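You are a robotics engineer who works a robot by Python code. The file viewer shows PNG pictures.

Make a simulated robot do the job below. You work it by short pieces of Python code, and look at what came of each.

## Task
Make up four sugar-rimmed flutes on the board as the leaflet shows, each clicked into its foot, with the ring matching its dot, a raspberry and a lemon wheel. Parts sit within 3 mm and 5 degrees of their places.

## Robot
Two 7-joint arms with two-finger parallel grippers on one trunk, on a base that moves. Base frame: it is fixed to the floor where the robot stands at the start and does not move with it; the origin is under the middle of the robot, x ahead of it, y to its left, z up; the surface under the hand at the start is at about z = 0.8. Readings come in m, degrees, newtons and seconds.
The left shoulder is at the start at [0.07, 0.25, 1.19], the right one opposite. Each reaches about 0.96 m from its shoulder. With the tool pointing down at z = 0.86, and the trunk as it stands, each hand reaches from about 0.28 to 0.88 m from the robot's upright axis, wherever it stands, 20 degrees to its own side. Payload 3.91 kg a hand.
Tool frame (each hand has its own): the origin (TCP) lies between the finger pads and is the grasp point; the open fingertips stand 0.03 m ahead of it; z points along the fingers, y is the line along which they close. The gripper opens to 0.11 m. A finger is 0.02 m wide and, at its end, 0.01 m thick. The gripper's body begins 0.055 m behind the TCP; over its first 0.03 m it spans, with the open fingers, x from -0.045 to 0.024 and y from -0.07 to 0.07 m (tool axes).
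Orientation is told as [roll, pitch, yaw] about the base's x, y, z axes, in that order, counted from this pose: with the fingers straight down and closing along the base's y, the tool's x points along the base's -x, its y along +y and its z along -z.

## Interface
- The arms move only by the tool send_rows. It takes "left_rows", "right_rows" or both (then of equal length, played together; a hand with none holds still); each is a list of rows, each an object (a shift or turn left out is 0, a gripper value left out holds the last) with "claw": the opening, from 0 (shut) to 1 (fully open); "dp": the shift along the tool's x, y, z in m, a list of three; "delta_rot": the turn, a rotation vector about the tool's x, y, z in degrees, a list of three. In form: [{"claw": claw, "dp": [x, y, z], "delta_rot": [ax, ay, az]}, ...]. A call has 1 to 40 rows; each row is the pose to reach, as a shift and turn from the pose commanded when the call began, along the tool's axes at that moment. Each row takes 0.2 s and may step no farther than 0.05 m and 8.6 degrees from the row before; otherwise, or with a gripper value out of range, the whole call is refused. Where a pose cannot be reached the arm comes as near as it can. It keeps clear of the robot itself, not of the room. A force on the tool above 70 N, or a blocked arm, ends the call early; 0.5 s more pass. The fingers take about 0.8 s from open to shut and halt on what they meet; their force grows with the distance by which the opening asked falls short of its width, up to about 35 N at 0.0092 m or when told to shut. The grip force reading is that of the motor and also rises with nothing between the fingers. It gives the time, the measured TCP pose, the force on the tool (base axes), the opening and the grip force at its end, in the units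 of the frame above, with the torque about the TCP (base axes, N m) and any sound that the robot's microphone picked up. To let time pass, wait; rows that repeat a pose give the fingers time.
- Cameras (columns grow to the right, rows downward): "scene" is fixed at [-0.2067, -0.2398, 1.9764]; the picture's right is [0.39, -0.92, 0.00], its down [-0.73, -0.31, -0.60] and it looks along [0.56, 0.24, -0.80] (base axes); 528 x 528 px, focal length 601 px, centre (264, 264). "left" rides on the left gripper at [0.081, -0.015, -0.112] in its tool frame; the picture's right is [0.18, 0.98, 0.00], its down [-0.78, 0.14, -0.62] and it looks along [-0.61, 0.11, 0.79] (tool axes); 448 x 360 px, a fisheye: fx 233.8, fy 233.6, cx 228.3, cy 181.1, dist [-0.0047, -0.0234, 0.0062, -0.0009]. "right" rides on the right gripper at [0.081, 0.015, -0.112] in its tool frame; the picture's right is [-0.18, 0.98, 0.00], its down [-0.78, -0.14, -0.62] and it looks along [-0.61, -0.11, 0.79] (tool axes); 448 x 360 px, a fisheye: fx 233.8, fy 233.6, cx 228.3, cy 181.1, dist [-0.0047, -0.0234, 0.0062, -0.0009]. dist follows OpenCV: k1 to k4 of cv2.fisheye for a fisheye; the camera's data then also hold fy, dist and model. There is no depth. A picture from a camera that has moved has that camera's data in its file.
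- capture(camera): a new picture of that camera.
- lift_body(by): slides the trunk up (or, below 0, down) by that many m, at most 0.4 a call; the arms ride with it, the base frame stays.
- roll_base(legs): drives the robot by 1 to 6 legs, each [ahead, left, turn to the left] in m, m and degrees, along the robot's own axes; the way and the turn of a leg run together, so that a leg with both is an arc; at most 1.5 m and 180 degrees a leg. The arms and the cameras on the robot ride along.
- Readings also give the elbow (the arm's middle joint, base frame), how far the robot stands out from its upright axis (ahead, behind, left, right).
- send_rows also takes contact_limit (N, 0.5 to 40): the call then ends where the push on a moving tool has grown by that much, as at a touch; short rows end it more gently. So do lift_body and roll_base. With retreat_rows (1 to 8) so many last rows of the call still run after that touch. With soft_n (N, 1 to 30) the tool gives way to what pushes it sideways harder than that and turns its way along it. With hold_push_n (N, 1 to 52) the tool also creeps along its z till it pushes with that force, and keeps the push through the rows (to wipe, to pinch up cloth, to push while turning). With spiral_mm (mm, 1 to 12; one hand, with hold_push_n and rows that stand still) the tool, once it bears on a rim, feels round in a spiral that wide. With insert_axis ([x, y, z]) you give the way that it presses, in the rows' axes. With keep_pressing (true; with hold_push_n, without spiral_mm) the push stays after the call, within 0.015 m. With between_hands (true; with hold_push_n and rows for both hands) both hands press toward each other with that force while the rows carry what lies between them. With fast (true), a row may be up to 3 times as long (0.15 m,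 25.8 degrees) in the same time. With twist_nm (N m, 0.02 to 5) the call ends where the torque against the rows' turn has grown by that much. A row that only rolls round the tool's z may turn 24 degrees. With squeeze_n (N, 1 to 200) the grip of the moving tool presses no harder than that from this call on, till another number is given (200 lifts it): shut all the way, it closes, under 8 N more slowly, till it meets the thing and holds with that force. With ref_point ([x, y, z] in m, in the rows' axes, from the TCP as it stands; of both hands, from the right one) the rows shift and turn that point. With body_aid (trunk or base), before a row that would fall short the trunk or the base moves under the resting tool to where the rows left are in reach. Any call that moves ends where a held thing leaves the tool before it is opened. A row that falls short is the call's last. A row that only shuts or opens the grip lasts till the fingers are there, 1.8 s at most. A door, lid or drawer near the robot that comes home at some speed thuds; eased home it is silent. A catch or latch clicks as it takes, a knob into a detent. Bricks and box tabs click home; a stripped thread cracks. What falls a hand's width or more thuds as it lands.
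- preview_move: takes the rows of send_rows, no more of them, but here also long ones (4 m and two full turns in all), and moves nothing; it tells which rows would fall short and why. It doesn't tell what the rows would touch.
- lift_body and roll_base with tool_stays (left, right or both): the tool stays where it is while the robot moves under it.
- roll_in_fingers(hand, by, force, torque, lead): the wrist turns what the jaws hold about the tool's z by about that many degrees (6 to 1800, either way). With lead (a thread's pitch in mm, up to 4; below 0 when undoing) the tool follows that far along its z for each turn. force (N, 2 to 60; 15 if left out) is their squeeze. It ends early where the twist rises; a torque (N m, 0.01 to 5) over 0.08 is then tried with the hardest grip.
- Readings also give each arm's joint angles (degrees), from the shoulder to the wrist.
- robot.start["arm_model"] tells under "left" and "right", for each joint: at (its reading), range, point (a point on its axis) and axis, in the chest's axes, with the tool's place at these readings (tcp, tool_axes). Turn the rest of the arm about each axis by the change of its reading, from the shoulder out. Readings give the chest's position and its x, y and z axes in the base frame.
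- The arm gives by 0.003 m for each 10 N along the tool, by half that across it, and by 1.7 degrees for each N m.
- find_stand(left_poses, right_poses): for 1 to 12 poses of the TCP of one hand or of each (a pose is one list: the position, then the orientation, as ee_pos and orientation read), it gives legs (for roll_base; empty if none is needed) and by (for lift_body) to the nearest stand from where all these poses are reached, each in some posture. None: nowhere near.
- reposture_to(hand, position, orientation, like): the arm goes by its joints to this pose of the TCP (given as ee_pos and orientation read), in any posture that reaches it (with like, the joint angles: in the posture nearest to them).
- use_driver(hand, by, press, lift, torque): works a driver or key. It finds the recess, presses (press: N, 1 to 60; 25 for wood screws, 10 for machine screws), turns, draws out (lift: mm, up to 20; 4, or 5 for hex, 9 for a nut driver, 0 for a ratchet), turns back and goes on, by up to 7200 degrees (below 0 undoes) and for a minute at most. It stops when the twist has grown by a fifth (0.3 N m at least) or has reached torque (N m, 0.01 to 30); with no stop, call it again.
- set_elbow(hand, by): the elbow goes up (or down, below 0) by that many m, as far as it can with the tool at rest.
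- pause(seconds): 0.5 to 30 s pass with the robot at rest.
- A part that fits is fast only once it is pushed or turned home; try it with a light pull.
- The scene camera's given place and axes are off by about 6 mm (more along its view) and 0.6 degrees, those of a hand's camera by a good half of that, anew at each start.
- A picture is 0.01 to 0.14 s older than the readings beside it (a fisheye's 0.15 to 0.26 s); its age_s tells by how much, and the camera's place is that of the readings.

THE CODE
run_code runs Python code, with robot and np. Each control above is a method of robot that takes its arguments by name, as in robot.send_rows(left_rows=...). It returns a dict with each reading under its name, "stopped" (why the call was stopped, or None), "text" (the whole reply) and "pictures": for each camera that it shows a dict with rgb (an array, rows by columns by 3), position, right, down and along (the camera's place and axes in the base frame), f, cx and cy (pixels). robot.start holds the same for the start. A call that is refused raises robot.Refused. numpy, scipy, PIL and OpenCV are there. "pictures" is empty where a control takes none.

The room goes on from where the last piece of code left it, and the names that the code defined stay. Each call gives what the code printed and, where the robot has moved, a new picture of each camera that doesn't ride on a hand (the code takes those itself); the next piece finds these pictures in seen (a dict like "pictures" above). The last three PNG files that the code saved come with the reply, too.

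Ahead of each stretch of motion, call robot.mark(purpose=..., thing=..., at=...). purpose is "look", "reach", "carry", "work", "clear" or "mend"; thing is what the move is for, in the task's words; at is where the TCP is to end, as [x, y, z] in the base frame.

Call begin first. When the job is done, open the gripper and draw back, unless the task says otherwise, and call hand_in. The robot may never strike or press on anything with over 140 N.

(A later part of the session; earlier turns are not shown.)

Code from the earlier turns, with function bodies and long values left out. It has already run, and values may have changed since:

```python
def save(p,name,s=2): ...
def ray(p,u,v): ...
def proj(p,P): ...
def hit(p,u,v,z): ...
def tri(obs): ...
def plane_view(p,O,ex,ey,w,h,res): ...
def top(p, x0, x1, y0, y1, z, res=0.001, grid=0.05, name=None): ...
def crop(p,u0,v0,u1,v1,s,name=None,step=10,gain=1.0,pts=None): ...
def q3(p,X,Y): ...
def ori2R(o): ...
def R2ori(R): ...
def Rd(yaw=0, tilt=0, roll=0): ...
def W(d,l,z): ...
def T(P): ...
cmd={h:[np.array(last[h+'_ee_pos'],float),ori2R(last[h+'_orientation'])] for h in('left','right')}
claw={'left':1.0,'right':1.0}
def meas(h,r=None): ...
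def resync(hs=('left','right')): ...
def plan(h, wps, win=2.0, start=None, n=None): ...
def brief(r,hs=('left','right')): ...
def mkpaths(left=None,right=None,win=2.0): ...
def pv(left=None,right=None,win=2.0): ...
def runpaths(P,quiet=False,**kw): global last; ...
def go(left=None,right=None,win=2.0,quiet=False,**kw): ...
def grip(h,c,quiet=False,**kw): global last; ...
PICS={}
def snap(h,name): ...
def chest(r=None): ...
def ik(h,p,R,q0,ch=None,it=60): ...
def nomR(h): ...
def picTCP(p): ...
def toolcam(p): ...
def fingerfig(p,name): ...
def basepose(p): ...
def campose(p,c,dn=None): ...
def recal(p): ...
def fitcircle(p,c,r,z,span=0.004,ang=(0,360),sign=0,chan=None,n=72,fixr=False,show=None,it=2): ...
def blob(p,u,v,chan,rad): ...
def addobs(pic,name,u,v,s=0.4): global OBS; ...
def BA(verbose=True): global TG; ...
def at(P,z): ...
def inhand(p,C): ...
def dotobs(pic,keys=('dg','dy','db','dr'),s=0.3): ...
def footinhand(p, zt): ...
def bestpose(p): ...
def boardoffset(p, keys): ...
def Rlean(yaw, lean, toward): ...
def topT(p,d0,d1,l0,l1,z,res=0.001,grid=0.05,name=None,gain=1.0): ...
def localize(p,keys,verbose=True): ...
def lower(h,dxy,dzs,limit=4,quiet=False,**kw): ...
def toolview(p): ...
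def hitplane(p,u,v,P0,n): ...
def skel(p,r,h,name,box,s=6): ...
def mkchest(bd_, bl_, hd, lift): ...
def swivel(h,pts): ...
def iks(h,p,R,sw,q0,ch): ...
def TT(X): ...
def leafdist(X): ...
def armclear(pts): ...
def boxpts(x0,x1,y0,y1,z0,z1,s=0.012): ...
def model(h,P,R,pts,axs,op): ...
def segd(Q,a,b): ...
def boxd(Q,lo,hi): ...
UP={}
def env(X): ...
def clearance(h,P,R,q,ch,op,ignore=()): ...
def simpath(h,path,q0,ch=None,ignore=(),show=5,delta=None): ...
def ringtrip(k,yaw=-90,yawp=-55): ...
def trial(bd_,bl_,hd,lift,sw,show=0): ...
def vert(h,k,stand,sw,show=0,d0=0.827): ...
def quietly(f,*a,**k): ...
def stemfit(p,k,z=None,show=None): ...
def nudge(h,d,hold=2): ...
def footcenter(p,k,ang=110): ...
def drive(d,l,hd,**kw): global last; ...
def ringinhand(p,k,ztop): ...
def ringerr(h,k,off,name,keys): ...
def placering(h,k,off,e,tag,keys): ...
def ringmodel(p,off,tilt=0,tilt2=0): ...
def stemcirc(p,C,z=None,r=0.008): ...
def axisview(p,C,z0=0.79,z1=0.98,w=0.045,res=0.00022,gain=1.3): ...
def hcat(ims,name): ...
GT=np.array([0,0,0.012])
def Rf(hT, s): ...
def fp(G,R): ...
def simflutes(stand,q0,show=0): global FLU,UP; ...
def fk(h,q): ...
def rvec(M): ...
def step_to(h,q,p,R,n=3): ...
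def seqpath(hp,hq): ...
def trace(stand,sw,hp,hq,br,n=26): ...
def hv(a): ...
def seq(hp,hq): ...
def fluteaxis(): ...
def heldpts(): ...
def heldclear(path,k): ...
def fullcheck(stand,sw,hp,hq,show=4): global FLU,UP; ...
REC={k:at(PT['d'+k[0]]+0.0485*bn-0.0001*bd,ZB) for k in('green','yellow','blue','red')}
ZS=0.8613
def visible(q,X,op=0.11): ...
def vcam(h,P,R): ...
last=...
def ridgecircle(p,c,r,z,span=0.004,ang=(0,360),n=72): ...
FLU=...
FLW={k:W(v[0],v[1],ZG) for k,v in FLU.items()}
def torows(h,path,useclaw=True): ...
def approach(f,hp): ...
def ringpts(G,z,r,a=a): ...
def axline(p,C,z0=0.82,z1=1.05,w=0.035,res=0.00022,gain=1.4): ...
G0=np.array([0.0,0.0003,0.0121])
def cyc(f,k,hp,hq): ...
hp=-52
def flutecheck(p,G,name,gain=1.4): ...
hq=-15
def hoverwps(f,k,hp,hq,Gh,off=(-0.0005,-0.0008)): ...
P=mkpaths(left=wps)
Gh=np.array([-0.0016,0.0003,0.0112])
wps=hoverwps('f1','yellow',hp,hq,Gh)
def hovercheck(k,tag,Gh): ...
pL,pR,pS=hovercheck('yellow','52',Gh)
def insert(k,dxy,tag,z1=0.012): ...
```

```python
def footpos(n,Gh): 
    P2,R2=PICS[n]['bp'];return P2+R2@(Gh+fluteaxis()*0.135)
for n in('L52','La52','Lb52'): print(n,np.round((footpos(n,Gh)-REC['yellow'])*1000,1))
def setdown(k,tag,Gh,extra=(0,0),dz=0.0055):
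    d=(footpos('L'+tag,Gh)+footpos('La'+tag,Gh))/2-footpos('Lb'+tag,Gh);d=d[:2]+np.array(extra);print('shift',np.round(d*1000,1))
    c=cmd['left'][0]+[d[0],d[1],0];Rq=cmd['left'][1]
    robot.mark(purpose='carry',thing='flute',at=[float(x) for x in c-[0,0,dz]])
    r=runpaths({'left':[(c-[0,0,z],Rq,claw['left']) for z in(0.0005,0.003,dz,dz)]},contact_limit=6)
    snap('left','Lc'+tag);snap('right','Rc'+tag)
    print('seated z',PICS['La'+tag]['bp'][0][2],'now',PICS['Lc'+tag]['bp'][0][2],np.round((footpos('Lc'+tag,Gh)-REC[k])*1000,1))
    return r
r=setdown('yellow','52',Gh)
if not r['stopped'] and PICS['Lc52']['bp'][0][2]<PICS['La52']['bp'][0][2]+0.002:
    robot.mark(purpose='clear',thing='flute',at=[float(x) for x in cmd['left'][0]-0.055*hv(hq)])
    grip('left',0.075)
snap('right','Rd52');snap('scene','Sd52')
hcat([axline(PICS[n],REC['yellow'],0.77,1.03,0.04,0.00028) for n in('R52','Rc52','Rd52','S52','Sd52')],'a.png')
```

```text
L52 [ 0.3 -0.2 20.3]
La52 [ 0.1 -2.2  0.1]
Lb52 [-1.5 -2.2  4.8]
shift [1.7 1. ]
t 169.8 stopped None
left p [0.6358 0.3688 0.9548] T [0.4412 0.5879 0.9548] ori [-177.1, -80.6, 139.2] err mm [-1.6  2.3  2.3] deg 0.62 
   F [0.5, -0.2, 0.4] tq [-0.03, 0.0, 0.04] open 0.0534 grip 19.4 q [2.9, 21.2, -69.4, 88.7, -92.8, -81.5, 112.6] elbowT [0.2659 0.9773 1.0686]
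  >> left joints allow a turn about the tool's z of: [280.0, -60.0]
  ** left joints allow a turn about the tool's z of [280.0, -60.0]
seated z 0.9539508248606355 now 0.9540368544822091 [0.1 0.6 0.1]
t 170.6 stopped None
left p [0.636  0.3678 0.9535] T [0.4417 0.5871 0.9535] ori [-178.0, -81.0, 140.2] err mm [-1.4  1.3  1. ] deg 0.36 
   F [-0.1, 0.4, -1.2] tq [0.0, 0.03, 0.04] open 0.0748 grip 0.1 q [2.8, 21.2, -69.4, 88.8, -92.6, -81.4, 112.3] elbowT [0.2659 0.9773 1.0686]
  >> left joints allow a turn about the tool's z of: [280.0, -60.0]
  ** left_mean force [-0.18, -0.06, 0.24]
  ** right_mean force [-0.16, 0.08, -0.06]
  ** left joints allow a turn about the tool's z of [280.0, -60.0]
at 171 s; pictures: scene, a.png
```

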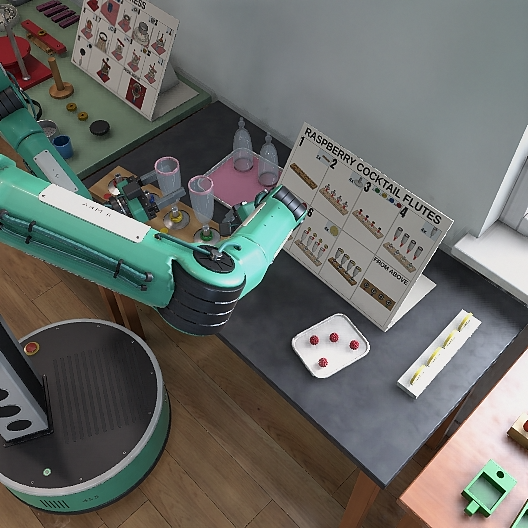

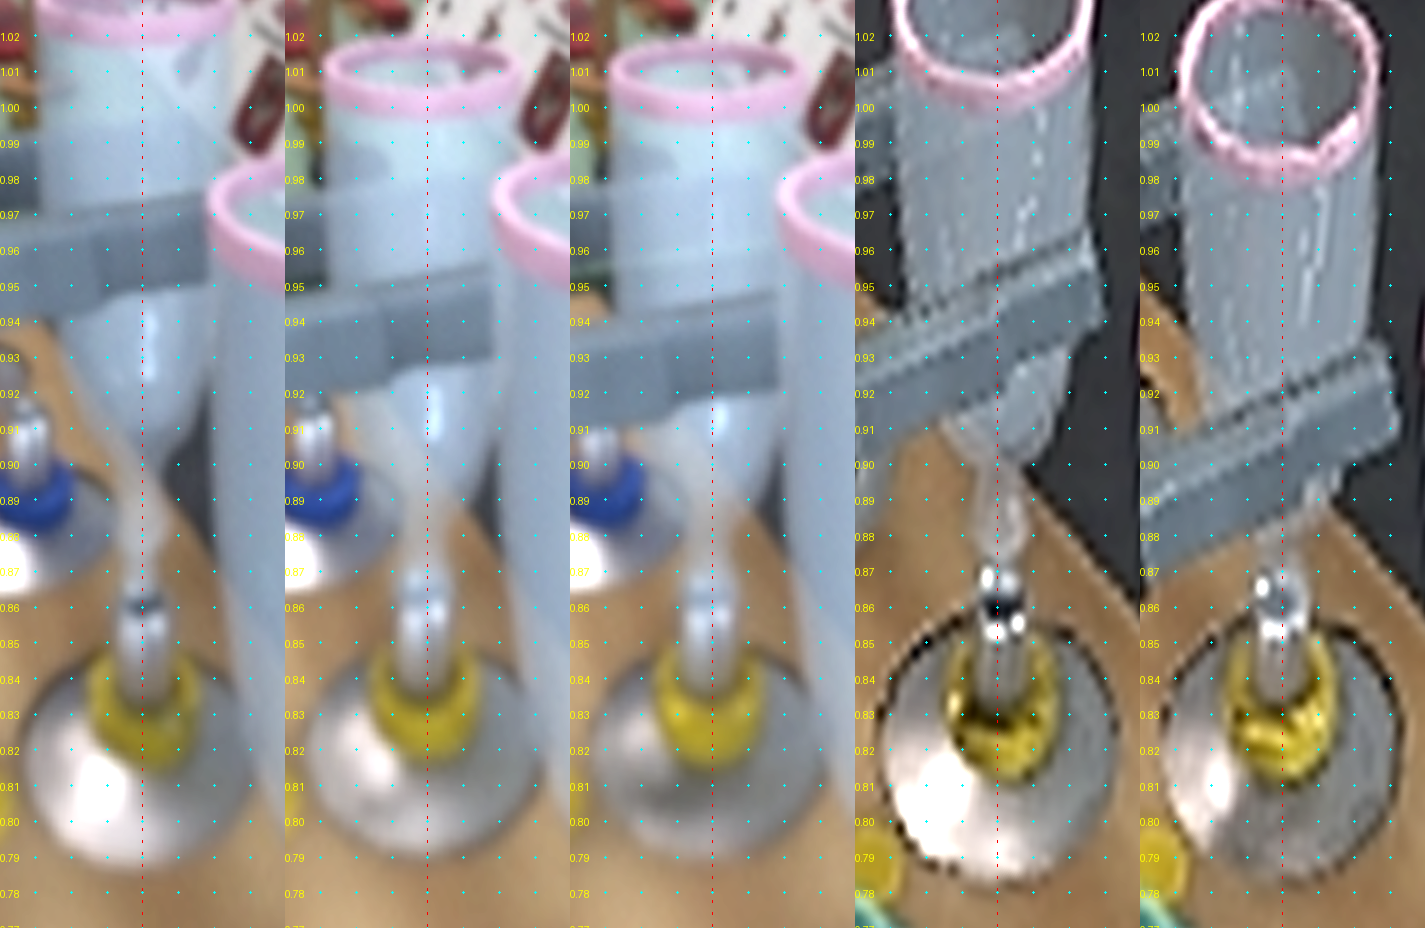

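```python
UP['yellow']=1.010
cmd['left']=[PICS['Lc52']['bp'][0]*[1,1,1],cmd['left'][1]]
p=snap('left','Ld52');cmd['left'][0]=p['bp'][0].copy()
for hp in(-45,-50,-55):
    pre,carry,back=cyc('f4','yellow',hp,-15)
    wps=[dict(back[0],v=0.025)]+back[1:]+approach('f4',hp)
    P=mkpaths(left=wps)
    print(hp);q,_,_=simpath('left',P['left'][3:],last['left_joint angles'],show=7,ignore=[('finger','f4')])
    sv=(cmd['left'],claw['left'],FLU.pop('f4'));cmd['left']=[pre[-1]['p'],pre[-1]['R']];claw['left']=0.05/0.11
    for hq in(-12,-15):
        w2=hoverwps('f4','blue',hp,hq,GT)+[dict(p=at(REC['blue'],0.956)-Rf(hq,1)@GT)];P2=mkpaths(left=w2);simpath('left',P2['left'],q,show=6);print(heldclear(P2['left'],'blue'))
    cmd['left'],claw['left'],FLU['f4']=sv
```

```text
-45
left rows 35 margin (30, 'j6', 0) end q [  30.   34.  -77.   60. -101.  -36.  -19.] swivel 87  clear: ['finger-up_yellow 0.012@0', 'finger-f3 0.024@33', 'body-table 0.027@33', 'body-f4 0.034@33', 'flange-table 0.044@33', 'wrist-table 0.045@33', 'cam-table 0.046@0']
left rows 33 margin (31, 'j4', 17) end q [ -7.  30. -64.  96. -96. -82. 116.] swivel 23  clear: ['cam-table 0.026@32', 'finger-f3 0.027@0', 'finger-up_yellow 0.030@29', 'body-table 0.032@0', 'cam-board 0.035@32', 'flange-table 0.049@0']
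[('board', (0.027, 32)), ('f3', (0.035, 0)), ('up_yellow', (0.045, 29))]
left rows 33 margin (32, 'j4', 18) end q [ -7.  31. -65.  96. -97. -81. 117.] swivel 26  clear: ['cam-table 0.026@32', 'finger-f3 0.027@0', 'finger-up_yellow 0.030@29', 'body-table 0.032@0', 'cam-board 0.034@32', 'flange-table 0.049@0']
[('board', (0.027, 32)), ('f3', (0.035, 0)), ('up_yellow', (0.045, 29))]
-50
left rows 35 margin (30, 'j6', 0) end q [  31.   35.  -79.   58. -110.  -36.  -10.] swivel 90  clear: ['finger-up_yellow 0.012@0', 'body-table 0.027@33', 'finger-f3 0.027@33', 'body-f4 0.034@33', 'flange-table 0.044@33', 'cam-table 0.046@0', 'wrist-table 0.048@33']
left rows 33 margin (32, 'j6', 32) end q [ -6.  30. -65.  96. -96. -83. 116.] swivel 24  clear: ['cam-table 0.026@32', 'finger-f3 0.029@0', 'finger-up_yellow 0.030@29', 'body-table 0.032@0', 'cam-board 0.035@32', 'flange-table 0.049@0']
[('board', (0.027, 32)), ('f3', (0.035, 0)), ('up_yellow', (0.045, 29))]
left rows 33 margin (32, 'j4', 18) end q [ -5.  32. -66.  96. -96. -82. 117.] swivel 28  clear: ['cam-table 0.026@32', 'finger-f3 0.029@0', 'finger-up_yellow 0.030@29', 'body-table 0.032@0', 'cam-board 0.034@32', 'flange-table 0.049@0']
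[('board', (0.027, 32)), ('f3', (0.035, 0)), ('up_yellow', (0.045, 29))]
-55
left rows 35 margin (30, 'j6', 0) end q [  33.   35.  -81.   56. -120.  -36.   -0.] swivel 93  clear: ['finger-up_yellow 0.012@0', 'body-table 0.027@33', 'finger-f3 0.031@33', 'body-f4 0.034@33', 'fore-gleaf 0.043@27', 'flange-table 0.044@33', 'cam-table 0.046@0']
left rows 33 margin (31, 'j6', 32) end q [ -5.  31. -66.  96. -95. -84. 116.] swivel 26  clear: ['cam-table 0.026@32', 'finger-up_yellow 0.030@29', 'finger-f3 0.032@0', 'body-table 0.032@0', 'cam-board 0.035@32', 'fore-gleaf 0.037@4']
[('board', (0.027, 32)), ('f3', (0.036, 0)), ('up_yellow', (0.045, 29))]
left rows 33 margin (32, 'j4', 17) end q [ -4.  32. -68.  96. -95. -83. 117.] swivel 29  clear: ['cam-table 0.026@32', 'finger-up_yellow 0.030@29', 'finger-f3 0.032@0', 'body-table 0.032@0', 'cam-board 0.034@32', 'fore-gleaf 0.037@4']
[('board', (0.027, 32)), ('f3', (0.036, 0)), ('up_yellow', (0.045, 29))]
at 171 s; pictures: none, as the robot has not moved
```

```python
hp=-46
pre,carry,back=cyc('f4','yellow',hp,-15)
wps=[dict(back[0],v=0.025)]+back[1:]+approach('f4',hp)
r=pv(left=wps);assert 'short' not in r['text']
robot.mark(purpose='reach',thing='flute',at=[float(x) for x in pre[-1]['p']])
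r=go(left=wps)
pL=snap('left','L53');print('inhand',inhand(pL,FLW['f4']))
hcat([flutecheck(PICS['L50'],inhand(PICS['L50'],FLW['f1']),None),flutecheck(pL,inhand(pL,FLW['f4']),None)],'a.png')
```

```text
rows 38 every row is in reach
t 178.9 stopped None
left p [0.9028 0.3044 0.8629] T [0.7121 0.633  0.8629] ori [1.3, 81.5, 112.4] err mm [-0.7  0.4  0. ] deg 0.55 
   F [0.3, 0.0, -1.1] tq [-0.02, -0.04, -0.03] open 0.0706 grip 0.0 q [29.0, 34.3, -76.3, 60.5, -103.6, -36.1, -17.5] elbowT [0.4311 0.9925 1.1538]
  >> left joints allow a turn about the tool's z of: [160.0, -190.0]
  ** left joints allow a turn about the tool's z of [160.0, -190.0]
inhand [0.0005 0.     0.0122]
at 179 s; pictures: scene, a.png
```

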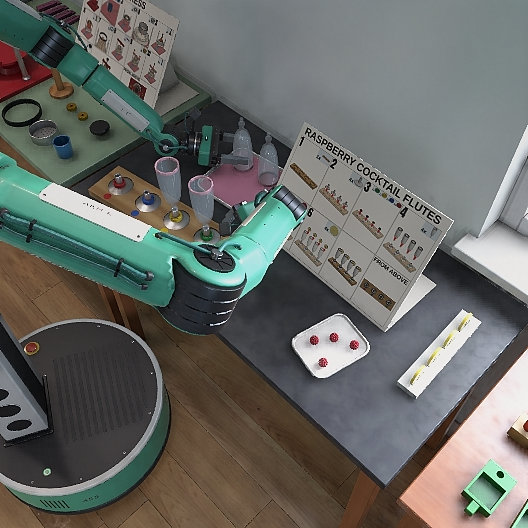

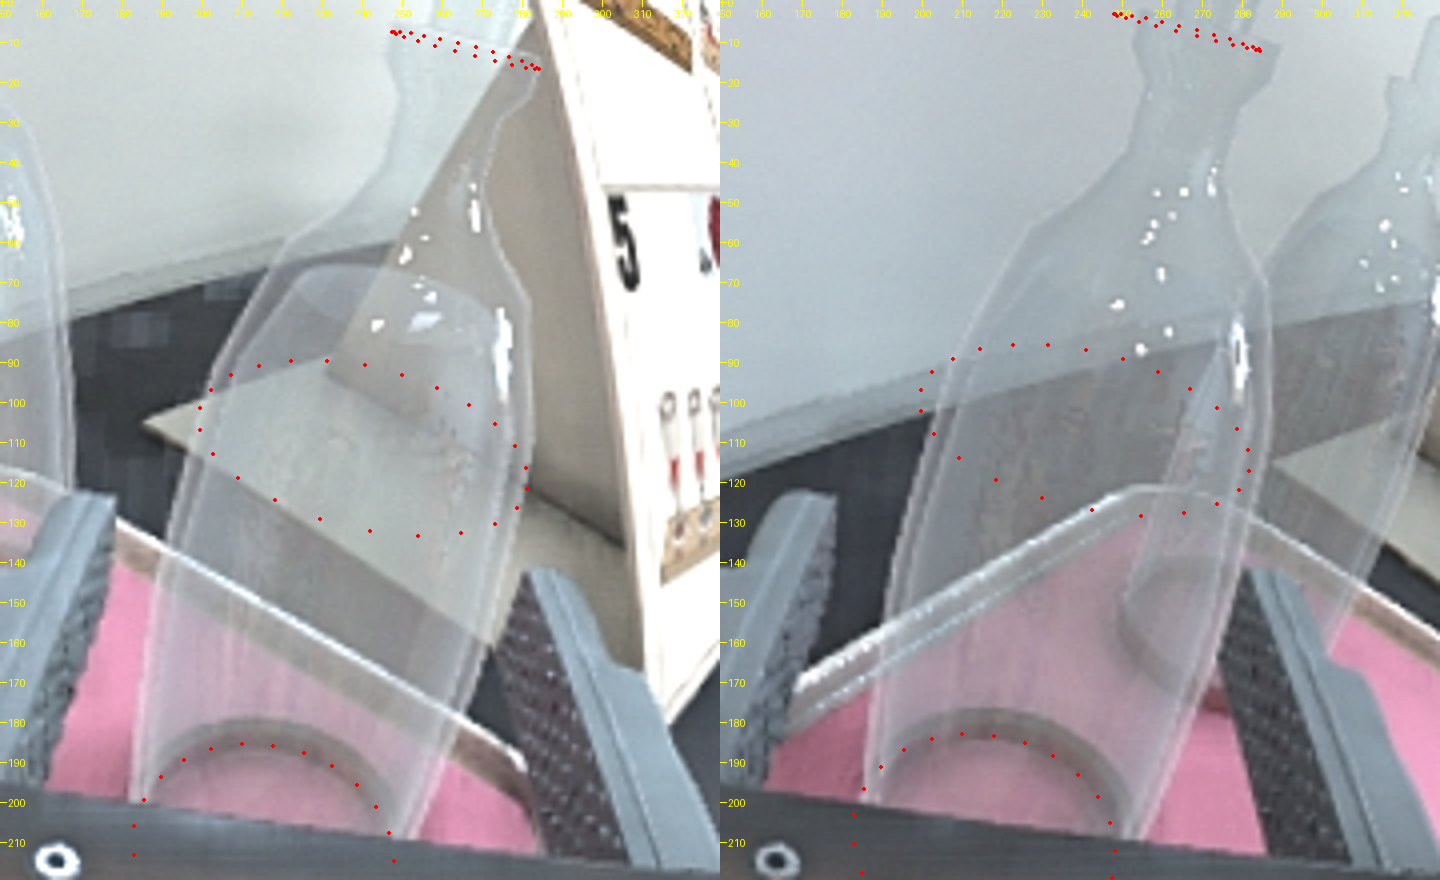

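```python
c=cmd['left'][0]+cmd['left'][1]@np.array([0,0.0018,0])
r=runpaths({'left':[(c,cmd['left'][1],0.064/0.11),(c,cmd['left'][1],0)]},squeeze_n=22)
pL=snap('left','L54')
Gh=inhand(pL,FLW['f4']);print('inhand',Gh)
hcat([flutecheck(PICS['L44'],G0,None),flutecheck(pL,Gh*[1,0,1],None)],'a.png')
```

```text
t 180.0 stopped None
left p [0.9011 0.3031 0.8634] T [0.711  0.6311 0.8634] ori [2.0, 81.4, 113.1] err mm [-0.7 -0.2  0.5] deg 0.52 
   F [-0.1, -0.4, 0.7] tq [-0.02, 0.01, -0.02] open 0.0538 grip 20.7 q [28.9, 34.4, -76.1, 60.8, -103.4, -35.9, -17.8] elbowT [0.4311 0.9925 1.1538]
  >> left joints allow a turn about the tool's z of: [160.0, -190.0]
  ** left joints allow a turn about the tool's z of [160.0, -190.0]
inhand [-0.0007 -0.0021  0.0119]
at 180 s; pictures: scene, a.png
```

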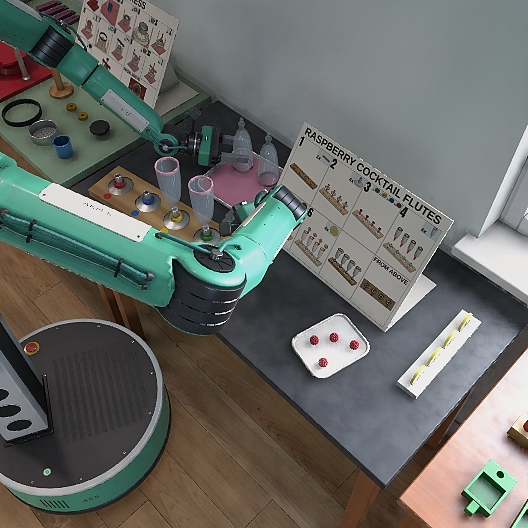

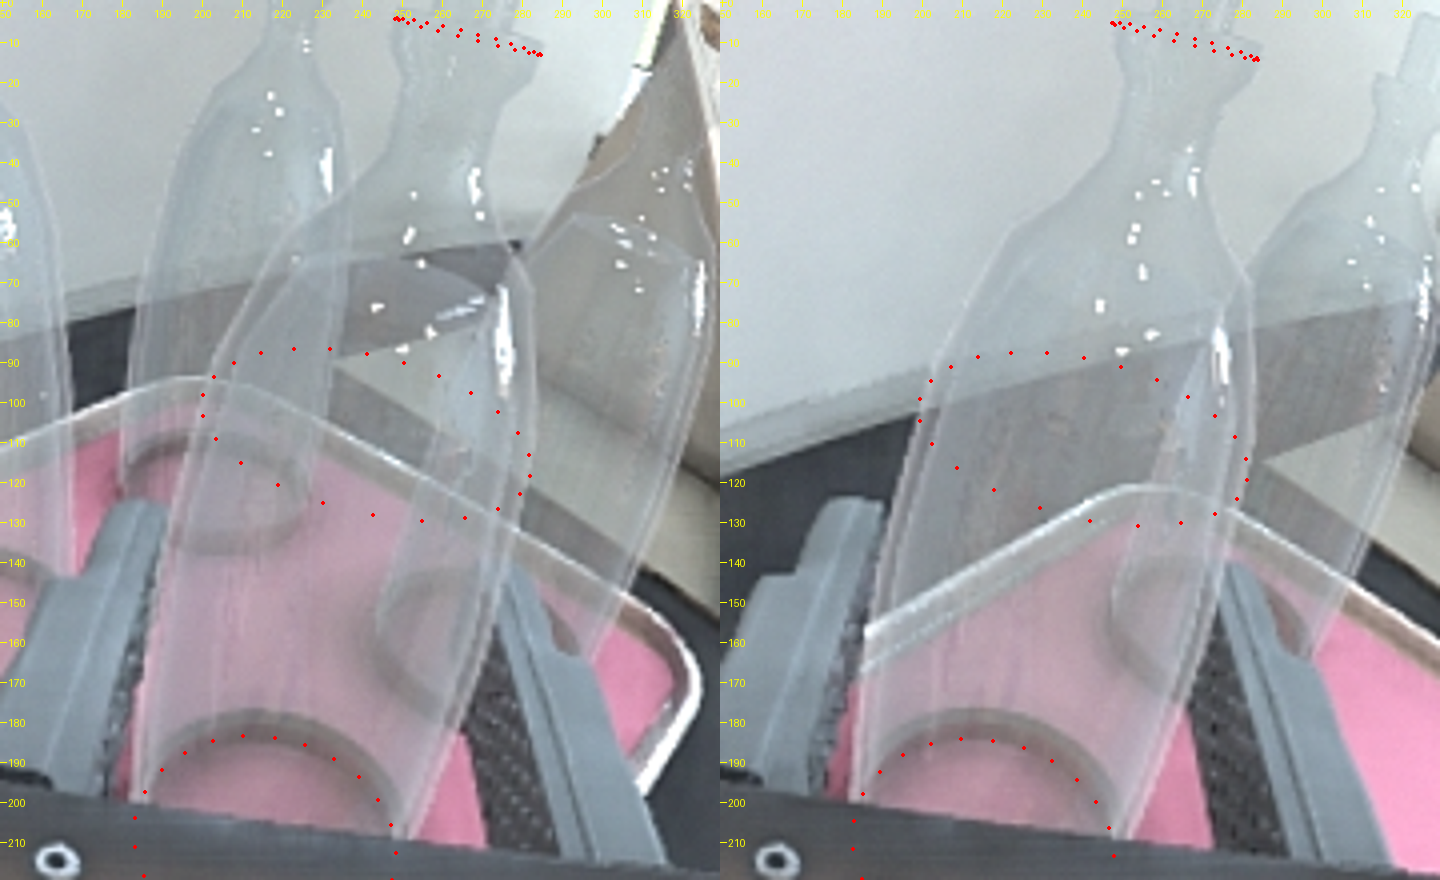

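```python
FLU.pop('f4',None);Gh=np.array([0.0,0.0003,0.012]);hq=-14;Rq=Rf(hq,1)
cmd['left'][0]=pL['bp'][0].copy()
wps=hoverwps('f4','blue',hp,hq,Gh,off=(-0.0004,-0.0017))
P=mkpaths(left=wps);simpath('left',P['left'],last['left_joint angles'],show=5);print(heldclear(P['left'],'blue'))
r=pv(left=wps);assert 'short' not in r['text']
robot.mark(purpose='carry',thing='flute',at=[float(x) for x in wps[-2]['p']])
r=runpaths(P)
pL,pR,pS=hovercheck('blue','55',Gh)
hcat([crop(PICS['L54'],170,0,310,215,4,gain=1.2),crop(pL,170,0,310,215,4,gain=1.2)],'b.png')
```

```text
left rows 32 margin (32, 'j4', 18) end q [ -8.  32. -63. 100. -97. -80. 114.] swivel 24  clear: ['body-table 0.033@0', 'finger-f3 0.036@0', 'cam-board 0.048@30', 'finger-up_yellow 0.048@29', 'cam-table 0.048@30']
[('f3', (0.034, 1)), ('up_yellow', (0.044, 28)), ('board', (0.049, 31))]
rows 32 every row is in reach
t 186.7 stopped None
left p [0.6591 0.4624 0.9772] T [0.426  0.6832 0.9772] ori [-179.6, -80.9, 142.5] err mm [0.6 0.  1.1] deg 0.16 
   F [0.4, 0.5, -0.9] tq [0.02, -0.02, -0.02] open 0.0538 grip 20.0 q [-6.1, 32.5, -65.3, 100.8, -95.5, -82.0, 113.4] elbowT [0.2502 1.0664 1.101 ]
  >> left joints allow a turn about the tool's z of: [290.0, -50.0]
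  ** left joints allow a turn about the tool's z of [290.0, -50.0]
pred tip [ 0.5 -2.   8.3] axis [ 0.0007 -0.0019 -1.    ] bp-cmd [ 0.9 -0.   0.6]
view heading world 58 dist 0.48976834118196594
view heading world 39 dist 1.6032805787769777
at 187 s; pictures: scene, a.png, b.png
```

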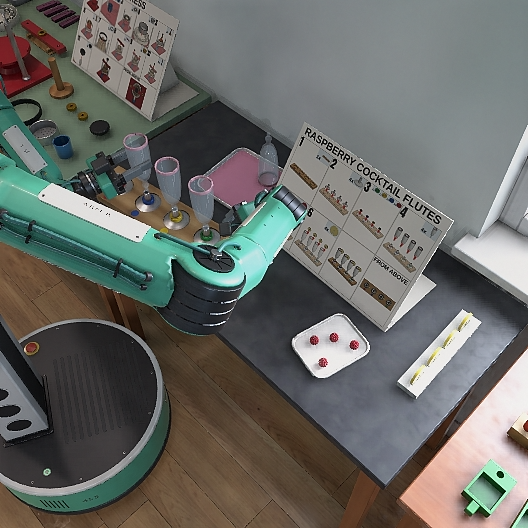

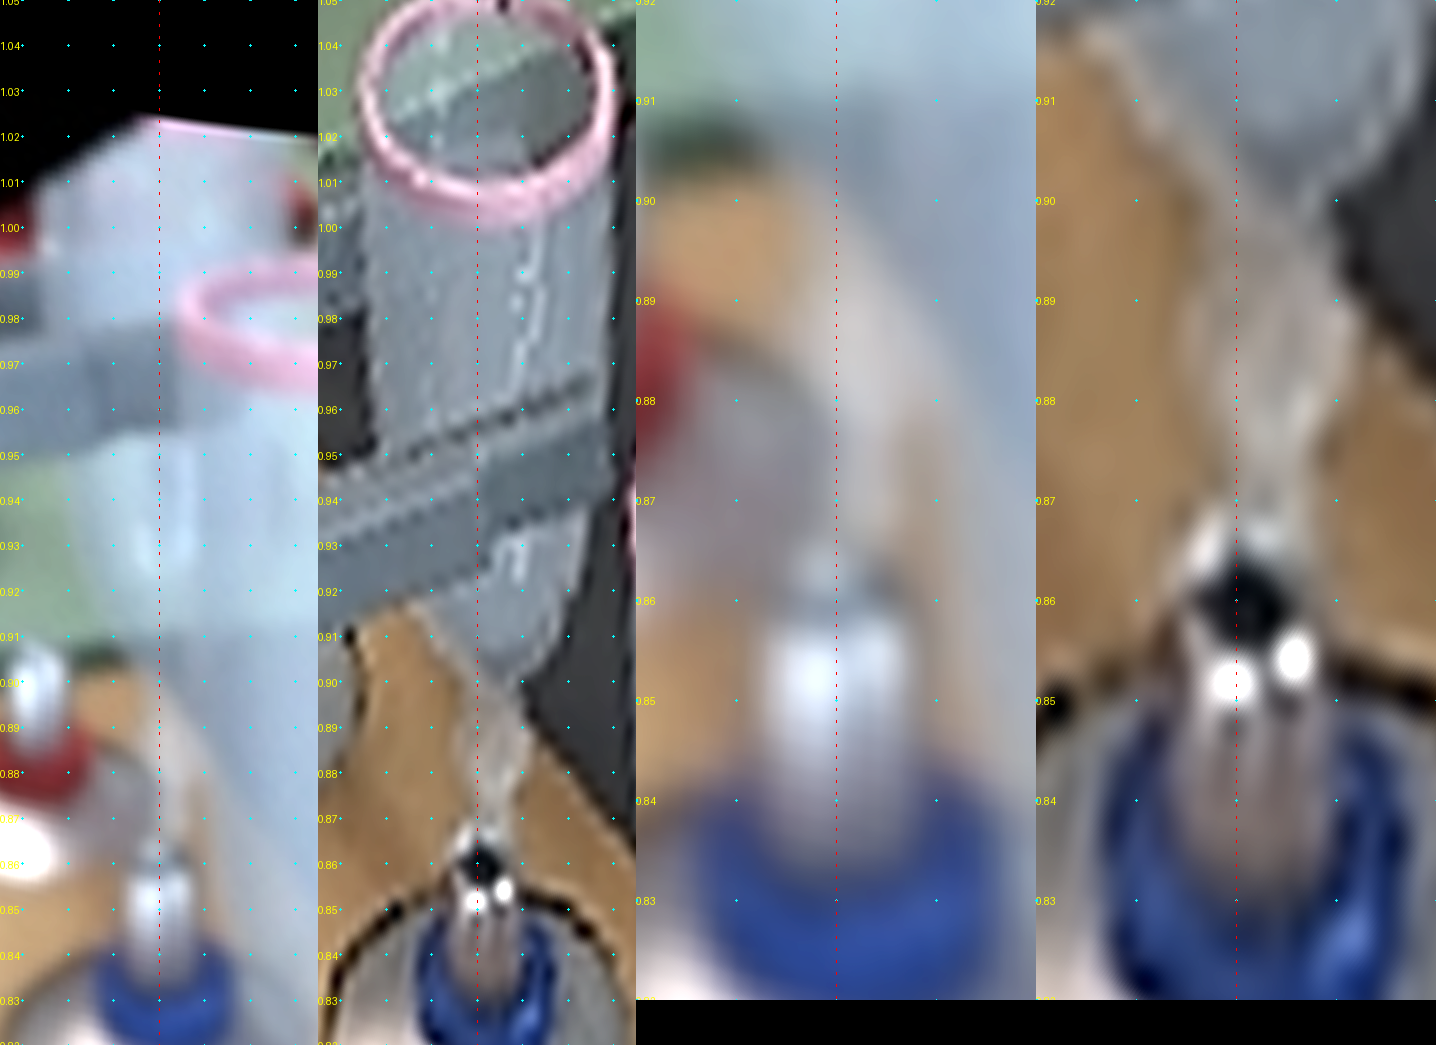

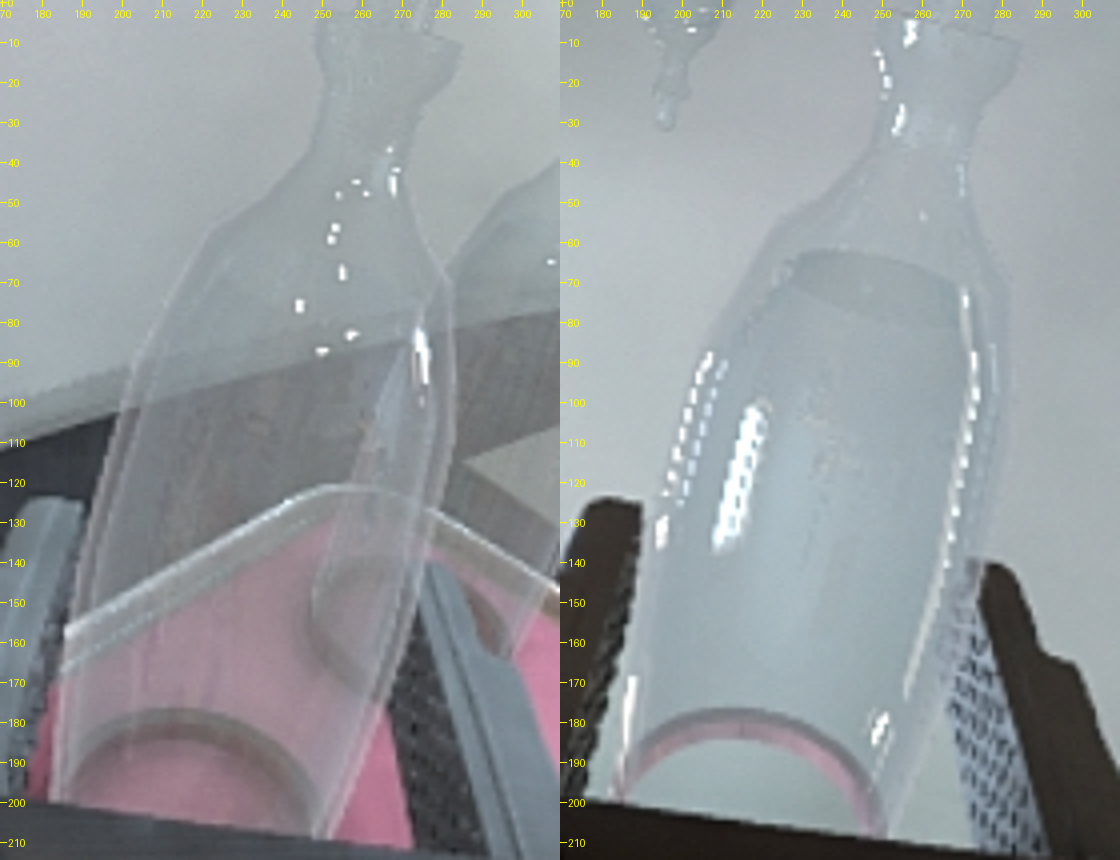

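```python
def insert(k,dxy,tag,z1=0.012,pull=0.004):
    robot.mark(purpose='work',thing='flute',at=[float(x) for x in cmd['left'][0]+[dxy[0],dxy[1],-0.02]])
    line=cmd['left'][0]+[dxy[0],dxy[1],0];Rq=cmd['left'][1].copy()
    r=lower('left',dxy,[0.001,0.003,0.006,0.0095,z1],limit=5)
    if r['stopped']: 
        cmd['left']=[at(line,cmd['left'][0][2]-0.001),Rq];return r
    snap('left','Li'+tag)
    r=lower('left',(0,0),[0.003,0.006,0.008,0.010,0.012,0.014,0.016],limit=18)
    if r['stopped']: cmd['left']=[at(line,cmd['left'][0][2]-0.001),Rq]
    snap('left','La'+tag);snap('right','Ra'+tag);snap('scene','Sa'+tag)
    if 'snap' not in str(r.get('heard')): return r
    c=cmd['left'][0]+[0,0,pull]
    r=runpaths({'left':[(c,Rq,claw['left'])]*3})
    snap('left','Lb'+tag);snap('right','Rb'+tag);snap('scene','Sb'+tag)
    print('z before/after pull',PICS['La'+tag]['bp'][0],PICS['Lb'+tag]['bp'][0])
    hcat([axline(PICS[n+tag],REC[k],0.77,0.90,0.04,0.00017) for n in('S','Sa','Sb')],'a.png')
    hcat([crop(PICS[n+tag],235,0,305,50,7,gain=1.1) for n in('L','La','Lb')],'b.png')
    for n in('L','Li','La','Lb'): print(n,np.round((footpos(n+tag,Gh)-REC[k])*1000,1))
    return r
r=insert('blue',(-0.0014,0.0013),'55',z1=0.0135)
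```

```text
t 188.0 stopped None
left p [0.6574 0.4631 0.9638] T [0.4242 0.6832 0.9638] ori [-179.6, -80.8, 142.5] err mm [ 0.3 -0.6  1.2] deg 0.23 
   F [0.0, 0.4, -0.5] tq [0.03, 0.03, -0.01] open 0.0538 grip 20.4 q [-6.1, 31.7, -65.5, 98.2, -96.1, -82.4, 115.2] elbowT [0.2471 1.0637 1.0973]
  >> left joints allow a turn about the tool's z of: [290.0, -50.0]
  ** left joints allow a turn about the tool's z of [290.0, -50.0]
t 189.9 stopped stopped in row 7 (left hand): the force on the tool changed by as much as was asked; the commanded pose now lies on the row's line, as far along as the tool got
left p [0.6585 0.4624 0.9538] T [0.4255 0.6829 0.9538] ori [-179.1, -80.3, 142.3] err mm [ 1.4 -1.3  7.2] deg 0.74 
   F [1.1, -0.2, 1.8] tq [-0.02, -0.1, 0.06] open 0.0538 grip 20.4 q [-6.0, 30.9, -65.5, 96.2, -96.7, -82.7, 116.6] elbowT [0.2455 1.0591 1.094 ]
  >> left joints allow a turn about the tool's z of: [290.0, -50.0]
  >> heard: snap
  >> stopped in row 7 (left hand): the force on the tool changed by as much as was asked; the commanded pose now lies on the row's line, as far along as the tool got
  ** left joints allow a turn about the tool's z of [290.0, -50.0]
  ** heard snap
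  ** stopped in row 7 (left hand) the force on the tool changed by as much as was asked; the commanded pose now lies on the row's line, as far along as the tool got
t 190.6 stopped None
left p [0.6574 0.4625 0.9579] T [0.4244 0.6826 0.9579] ori [-179.7, -80.8, 143.0] err mm [ 0.3 -1.2  1.1] deg 0.36 
   F [1.2, 0.5, -1.0] tq [0.12, -0.06, 0.04] open 0.0538 grip 20.4 q [-6.1, 31.2, -65.4, 97.0, -96.5, -82.4, 115.9] elbowT [0.2444 1.0576 1.0946]
  >> left joints allow a turn about the tool's z of: [290.0, -50.0]
  ** left_mean force [0.59, 0.65, -0.96]
  ** right_mean force [0.22, 0.06, 0.05]
  ** left joints allow a turn about the tool's z of [290.0, -50.0]
z before/after pull [0.659  0.4624 0.9533] [0.6573 0.4628 0.9577]
L [ 0.6 -2.  21.3]
Li [-1.3 -1.   8. ]
La [ 1.2 -2.9 -2. ]
Lb [-1.2 -1.6  2.3]
at 191 s; pictures: scene, a.png, b.png
```

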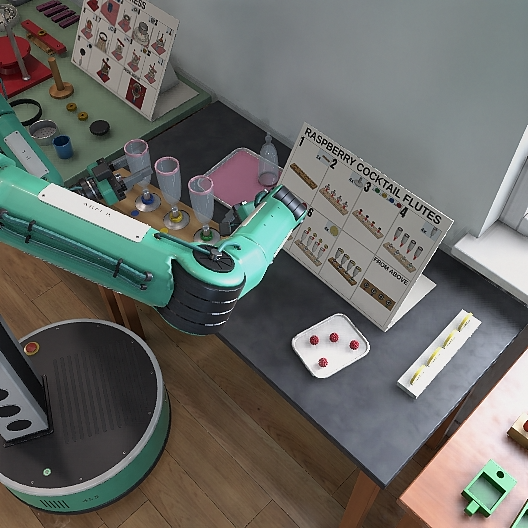

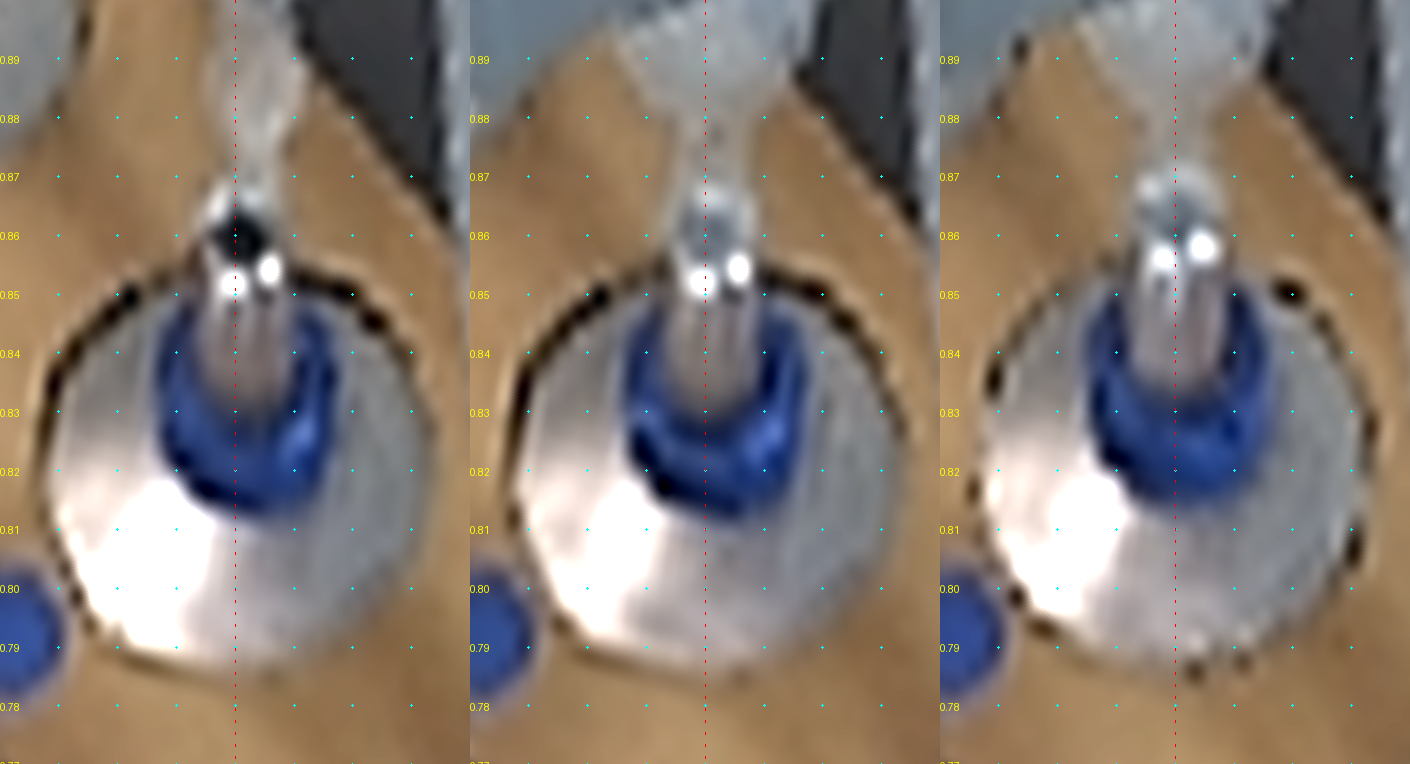

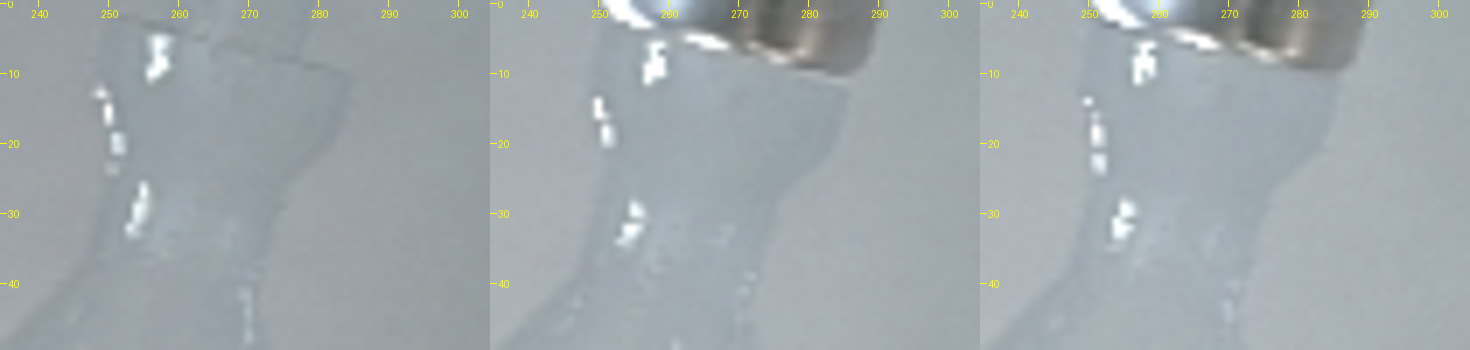

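```python
def setdown(k,tag,d,dz=0.0045):
    c=cmd['left'][0]+[d[0],d[1],0];Rq=cmd['left'][1]
    robot.mark(purpose='carry',thing='flute',at=[float(x) for x in c-[0,0,dz]])
    r=runpaths({'left':[(c-[0,0,z],Rq,claw['left']) for z in(0.002,dz,dz)]},contact_limit=6)
    snap('left','Lc'+tag)
    print('seated z',PICS['La'+tag]['bp'][0][2],'now',PICS['Lc'+tag]['bp'][0][2],np.round((footpos('Lc'+tag,Gh)-REC[k])*1000,1))
    if not r['stopped'] and PICS['Lc'+tag]['bp'][0][2]<PICS['La'+tag]['bp'][0][2]+0.002:
        robot.mark(purpose='clear',thing='flute',at=[float(x) for x in cmd['left'][0]-0.055*hv(hq)])
        grip('left',0.075)
    snap('right','Rd'+tag);snap('scene','Sd'+tag);p=snap('left','Ld'+tag);cmd['left'][0]=p['bp'][0].copy()
    hcat([axline(PICS[n+tag],REC[k],0.77,1.04,0.04,0.00028) for n in('R','Rd','S','Sd')],'a.png')
setdown('blue','55',(0.0006,0.0006))
UP['blue']=1.010
for hp in(-45,-50,-55):
    pre,carry,back=cyc('f3','blue',hp,hq)
    wps=[dict(back[0],v=0.025)]+back[1:]+approach('f3',hp)
    P=mkpaths(left=wps)
    print(hp);q,_,_=simpath('left',P['left'][3:],last['left_joint angles'],show=7,ignore=[('finger','f3')])
    sv=(cmd['left'],claw['left'],FLU.pop('f3'));cmd['left']=[pre[-1]['p'],pre[-1]['R']];claw['left']=0.05/0.11
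    for hq_ in(-12,):
        w2=hoverwps('f3','red',hp,hq_,GT)+[dict(p=at(REC['red'],0.956)-Rf(hq_,1)@GT)];P2=mkpaths(left=w2);simpath('left',P2['left'],q,show=6);print(heldclear(P2['left'],'red'))
    cmd['left'],claw['left'],FLU['f3']=sv
```

```text
t 191.4 stopped None
left p [0.6592 0.4644 0.9545] T [0.4253 0.6851 0.9545] ori [-178.6, -80.7, 141.8] err mm [1.5 0.1 2.2] deg 0.42 
   F [0.4, 0.4, 3.2] tq [-0.04, -0.01, 0.0] open 0.0538 grip 20.4 q [-6.0, 31.0, -65.4, 96.2, -96.6, -82.5, 116.7] elbowT [0.2456 1.0587 1.0947]
  >> left joints allow a turn about the tool's z of: [290.0, -50.0]
  ** left joints allow a turn about the tool's z of [290.0, -50.0]
seated z 0.9532974552131346 now 0.954069270547471 [ 0.6 -1.  -1.3]
t 192.0 stopped None
left p [0.6597 0.4629 0.954 ] T [0.4264 0.6839 0.954 ] ori [-178.8, -80.6, 141.8] err mm [ 2.  -1.4  1.7] deg 0.44 
   F [-0.3, 0.2, 0.1] tq [-0.01, -0.02, -0.02] open 0.0752 grip 0.0 q [-6.0, 31.0, -65.4, 96.0, -96.7, -82.6, 116.9] elbowT [0.2447 1.058  1.0958]
  >> left joints allow a turn about the tool's z of: [290.0, -50.0]
  ** left_mean force [0.01, 0.08, 1.24]
  ** right_mean force [0.31, 0.1, -0.23]
  ** left joints allow a turn about the tool's z of [290.0, -50.0]
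-45
left rows 36 margin (28, 'j6', 1) end q [  31.   23.  -72.   51. -103.  -31.  -22.] swivel 73  clear: ['finger-up_blue 0.011@0', 'wrist-up_blue 0.022@27', 'body-table 0.027@34', 'body-up_blue 0.031@24', 'body-f3 0.034@34', 'fore-up_blue 0.035@27', 'flange-up_blue 0.041@26']
left rows 33 margin (31, 'j4', 17) end q [ -23.   36.  -50.  100. -105.  -78.  125.] swivel 30  clear: ['body-up_blue 0.018@19', 'wrist-up_blue 0.018@8', 'cam-table 0.027@32', 'fore-up_blue 0.029@8', 'finger-up_blue 0.029@23', 'flange-up_blue 0.030@11']
[('board', (0.027, 32)), ('up_blue', (0.035, 20)), ('stem_blue', (0.085, 32))]
-50
left rows 36 margin (28, 'j6', 1) end q [  33.   24.  -74.   50. -113.  -31.  -11.] swivel 76  clear: ['finger-up_blue 0.011@0', 'body-table 0.027@34', 'body-f3 0.034@34', 'body-up_blue 0.040@23', 'wrist-up_blue 0.043@27', 'flange-table 0.044@34', 'wrist-table 0.047@34']
left rows 33 margin (31, 'j4', 17) end q [ -21.   37.  -53.  100. -103.  -80.  125.] swivel 32  clear: ['body-up_blue 0.020@19', 'cam-table 0.027@32', 'finger-up_blue 0.030@23', 'body-table 0.032@0', 'wrist-up_blue 0.034@9', 'cam-board 0.035@32']
[('board', (0.027, 32)), ('up_blue', (0.035, 19)), ('stem_blue', (0.085, 32))]
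-55
left rows 36 margin (28, 'j6', 1) end q [  35.   24.  -77.   48. -123.  -32.   -1.] swivel 80  clear: ['finger-up_blue 0.011@0', 'body-table 0.027@34', 'body-f3 0.034@34', 'flange-table 0.044@34', 'body-up_blue 0.048@23', 'finger-table 0.048@34', 'wrist-table 0.050@34']
left rows 33 margin (31, 'j4', 24) end q [ -19.   38.  -56.  100. -101.  -82.  124.] swivel 35  clear: ['body-up_blue 0.023@19', 'cam-table 0.027@32', 'finger-up_blue 0.030@23', 'body-table 0.032@0', 'cam-board 0.035@32', 'flange-up_blue 0.048@13']
[('board', (0.027, 32)), ('up_blue', (0.035, 19)), ('stem_blue', (0.085, 32))]
at 192 s; pictures: scene, a.png
```

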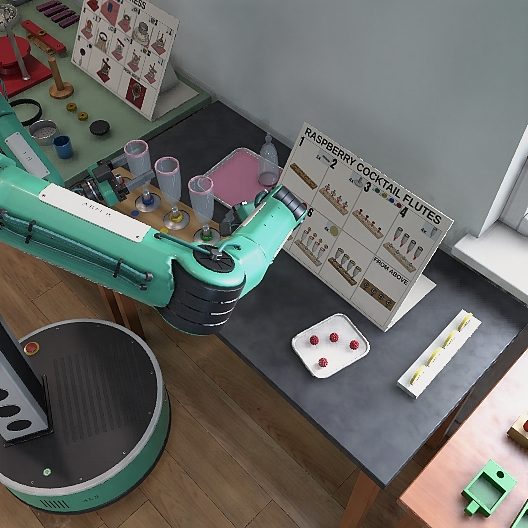

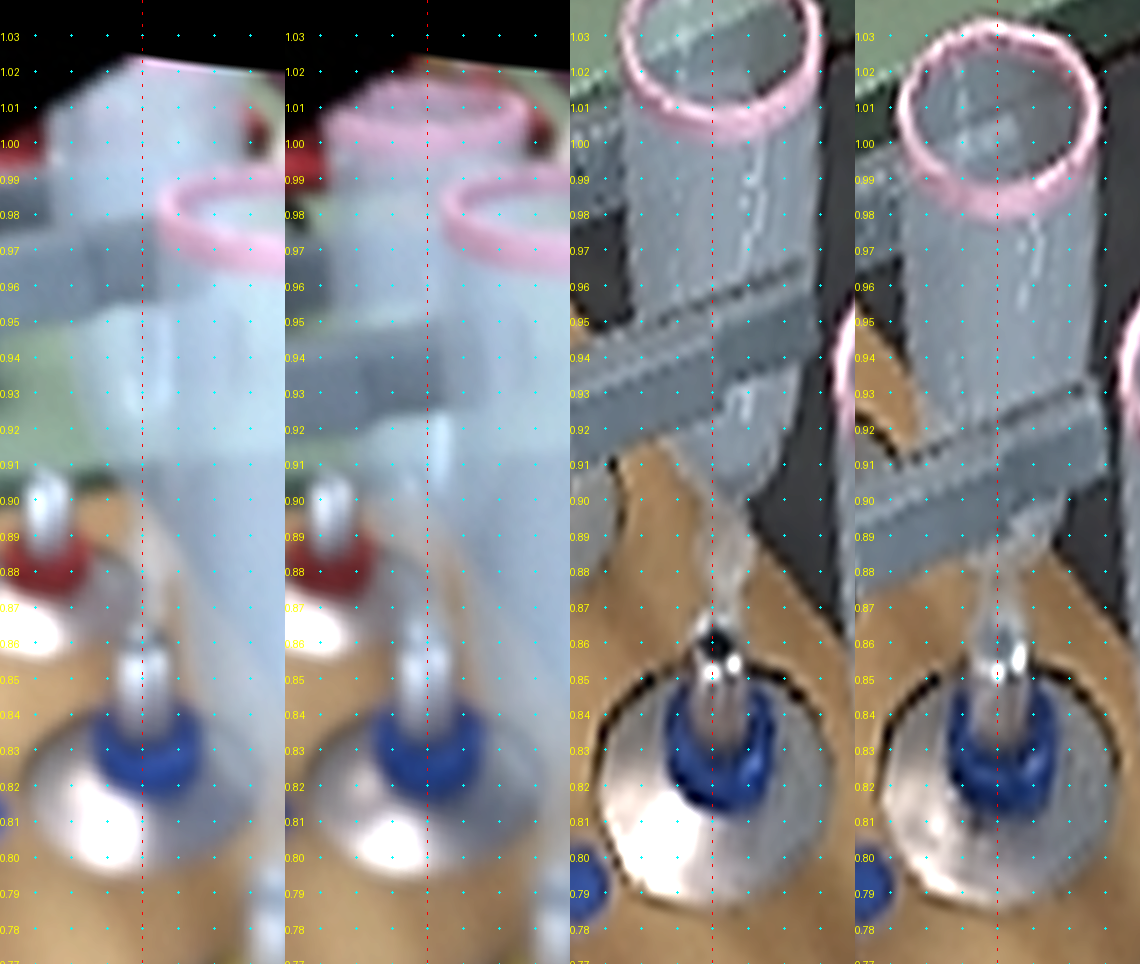

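```python
hp=-52
pre,carry,back=cyc('f3','blue',hp,hq)
wps=[dict(back[0],v=0.025)]+back[1:]+approach('f3',hp)
P=mkpaths(left=wps);simpath('left',P['left'][3:],last['left_joint angles'],show=7,ignore=[('finger','f3')])
r=pv(left=wps);assert 'short' not in r['text']
robot.mark(purpose='reach',thing='flute',at=[float(x) for x in pre[-1]['p']])
r=runpaths(P)
pL=snap('left','L56');print('inhand',inhand(pL,FLW['f3']))
hcat([flutecheck(PICS['L50'],inhand(PICS['L50'],FLW['f1']),None),flutecheck(pL,inhand(pL,FLW['f3']),None)],'a.png')
```

```text
left rows 36 margin (28, 'j6', 1) end q [  34.   24.  -75.   49. -117.  -31.   -7.] swivel 78  clear: ['finger-up_blue 0.011@0', 'body-table 0.027@34', 'body-f3 0.034@34', 'body-up_blue 0.043@23', 'flange-table 0.044@34', 'finger-table 0.048@34', 'wrist-table 0.048@34']
rows 39 every row is in reach
t 200.0 stopped None
left p [0.8791 0.2169 0.8628] T [0.7245 0.5431 0.8628] ori [0.8, 81.5, 105.9] err mm [ 0.8 -0.8 -0.1] deg 0.53 
   F [0.5, -0.8, 0.3] tq [-0.01, 0.02, 0.0] open 0.0701 grip 0.0 q [33.0, 24.2, -74.3, 50.0, -117.3, -31.2, -7.7] elbowT [0.4386 0.9205 1.1393]
  >> left joints allow a turn about the tool's z of: [180.0, -180.0]
  ** left joints allow a turn about the tool's z of [180.0, -180.0]
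inhand [-0.0004  0.0004  0.0113]
at 200 s; pictures: scene, a.png
```

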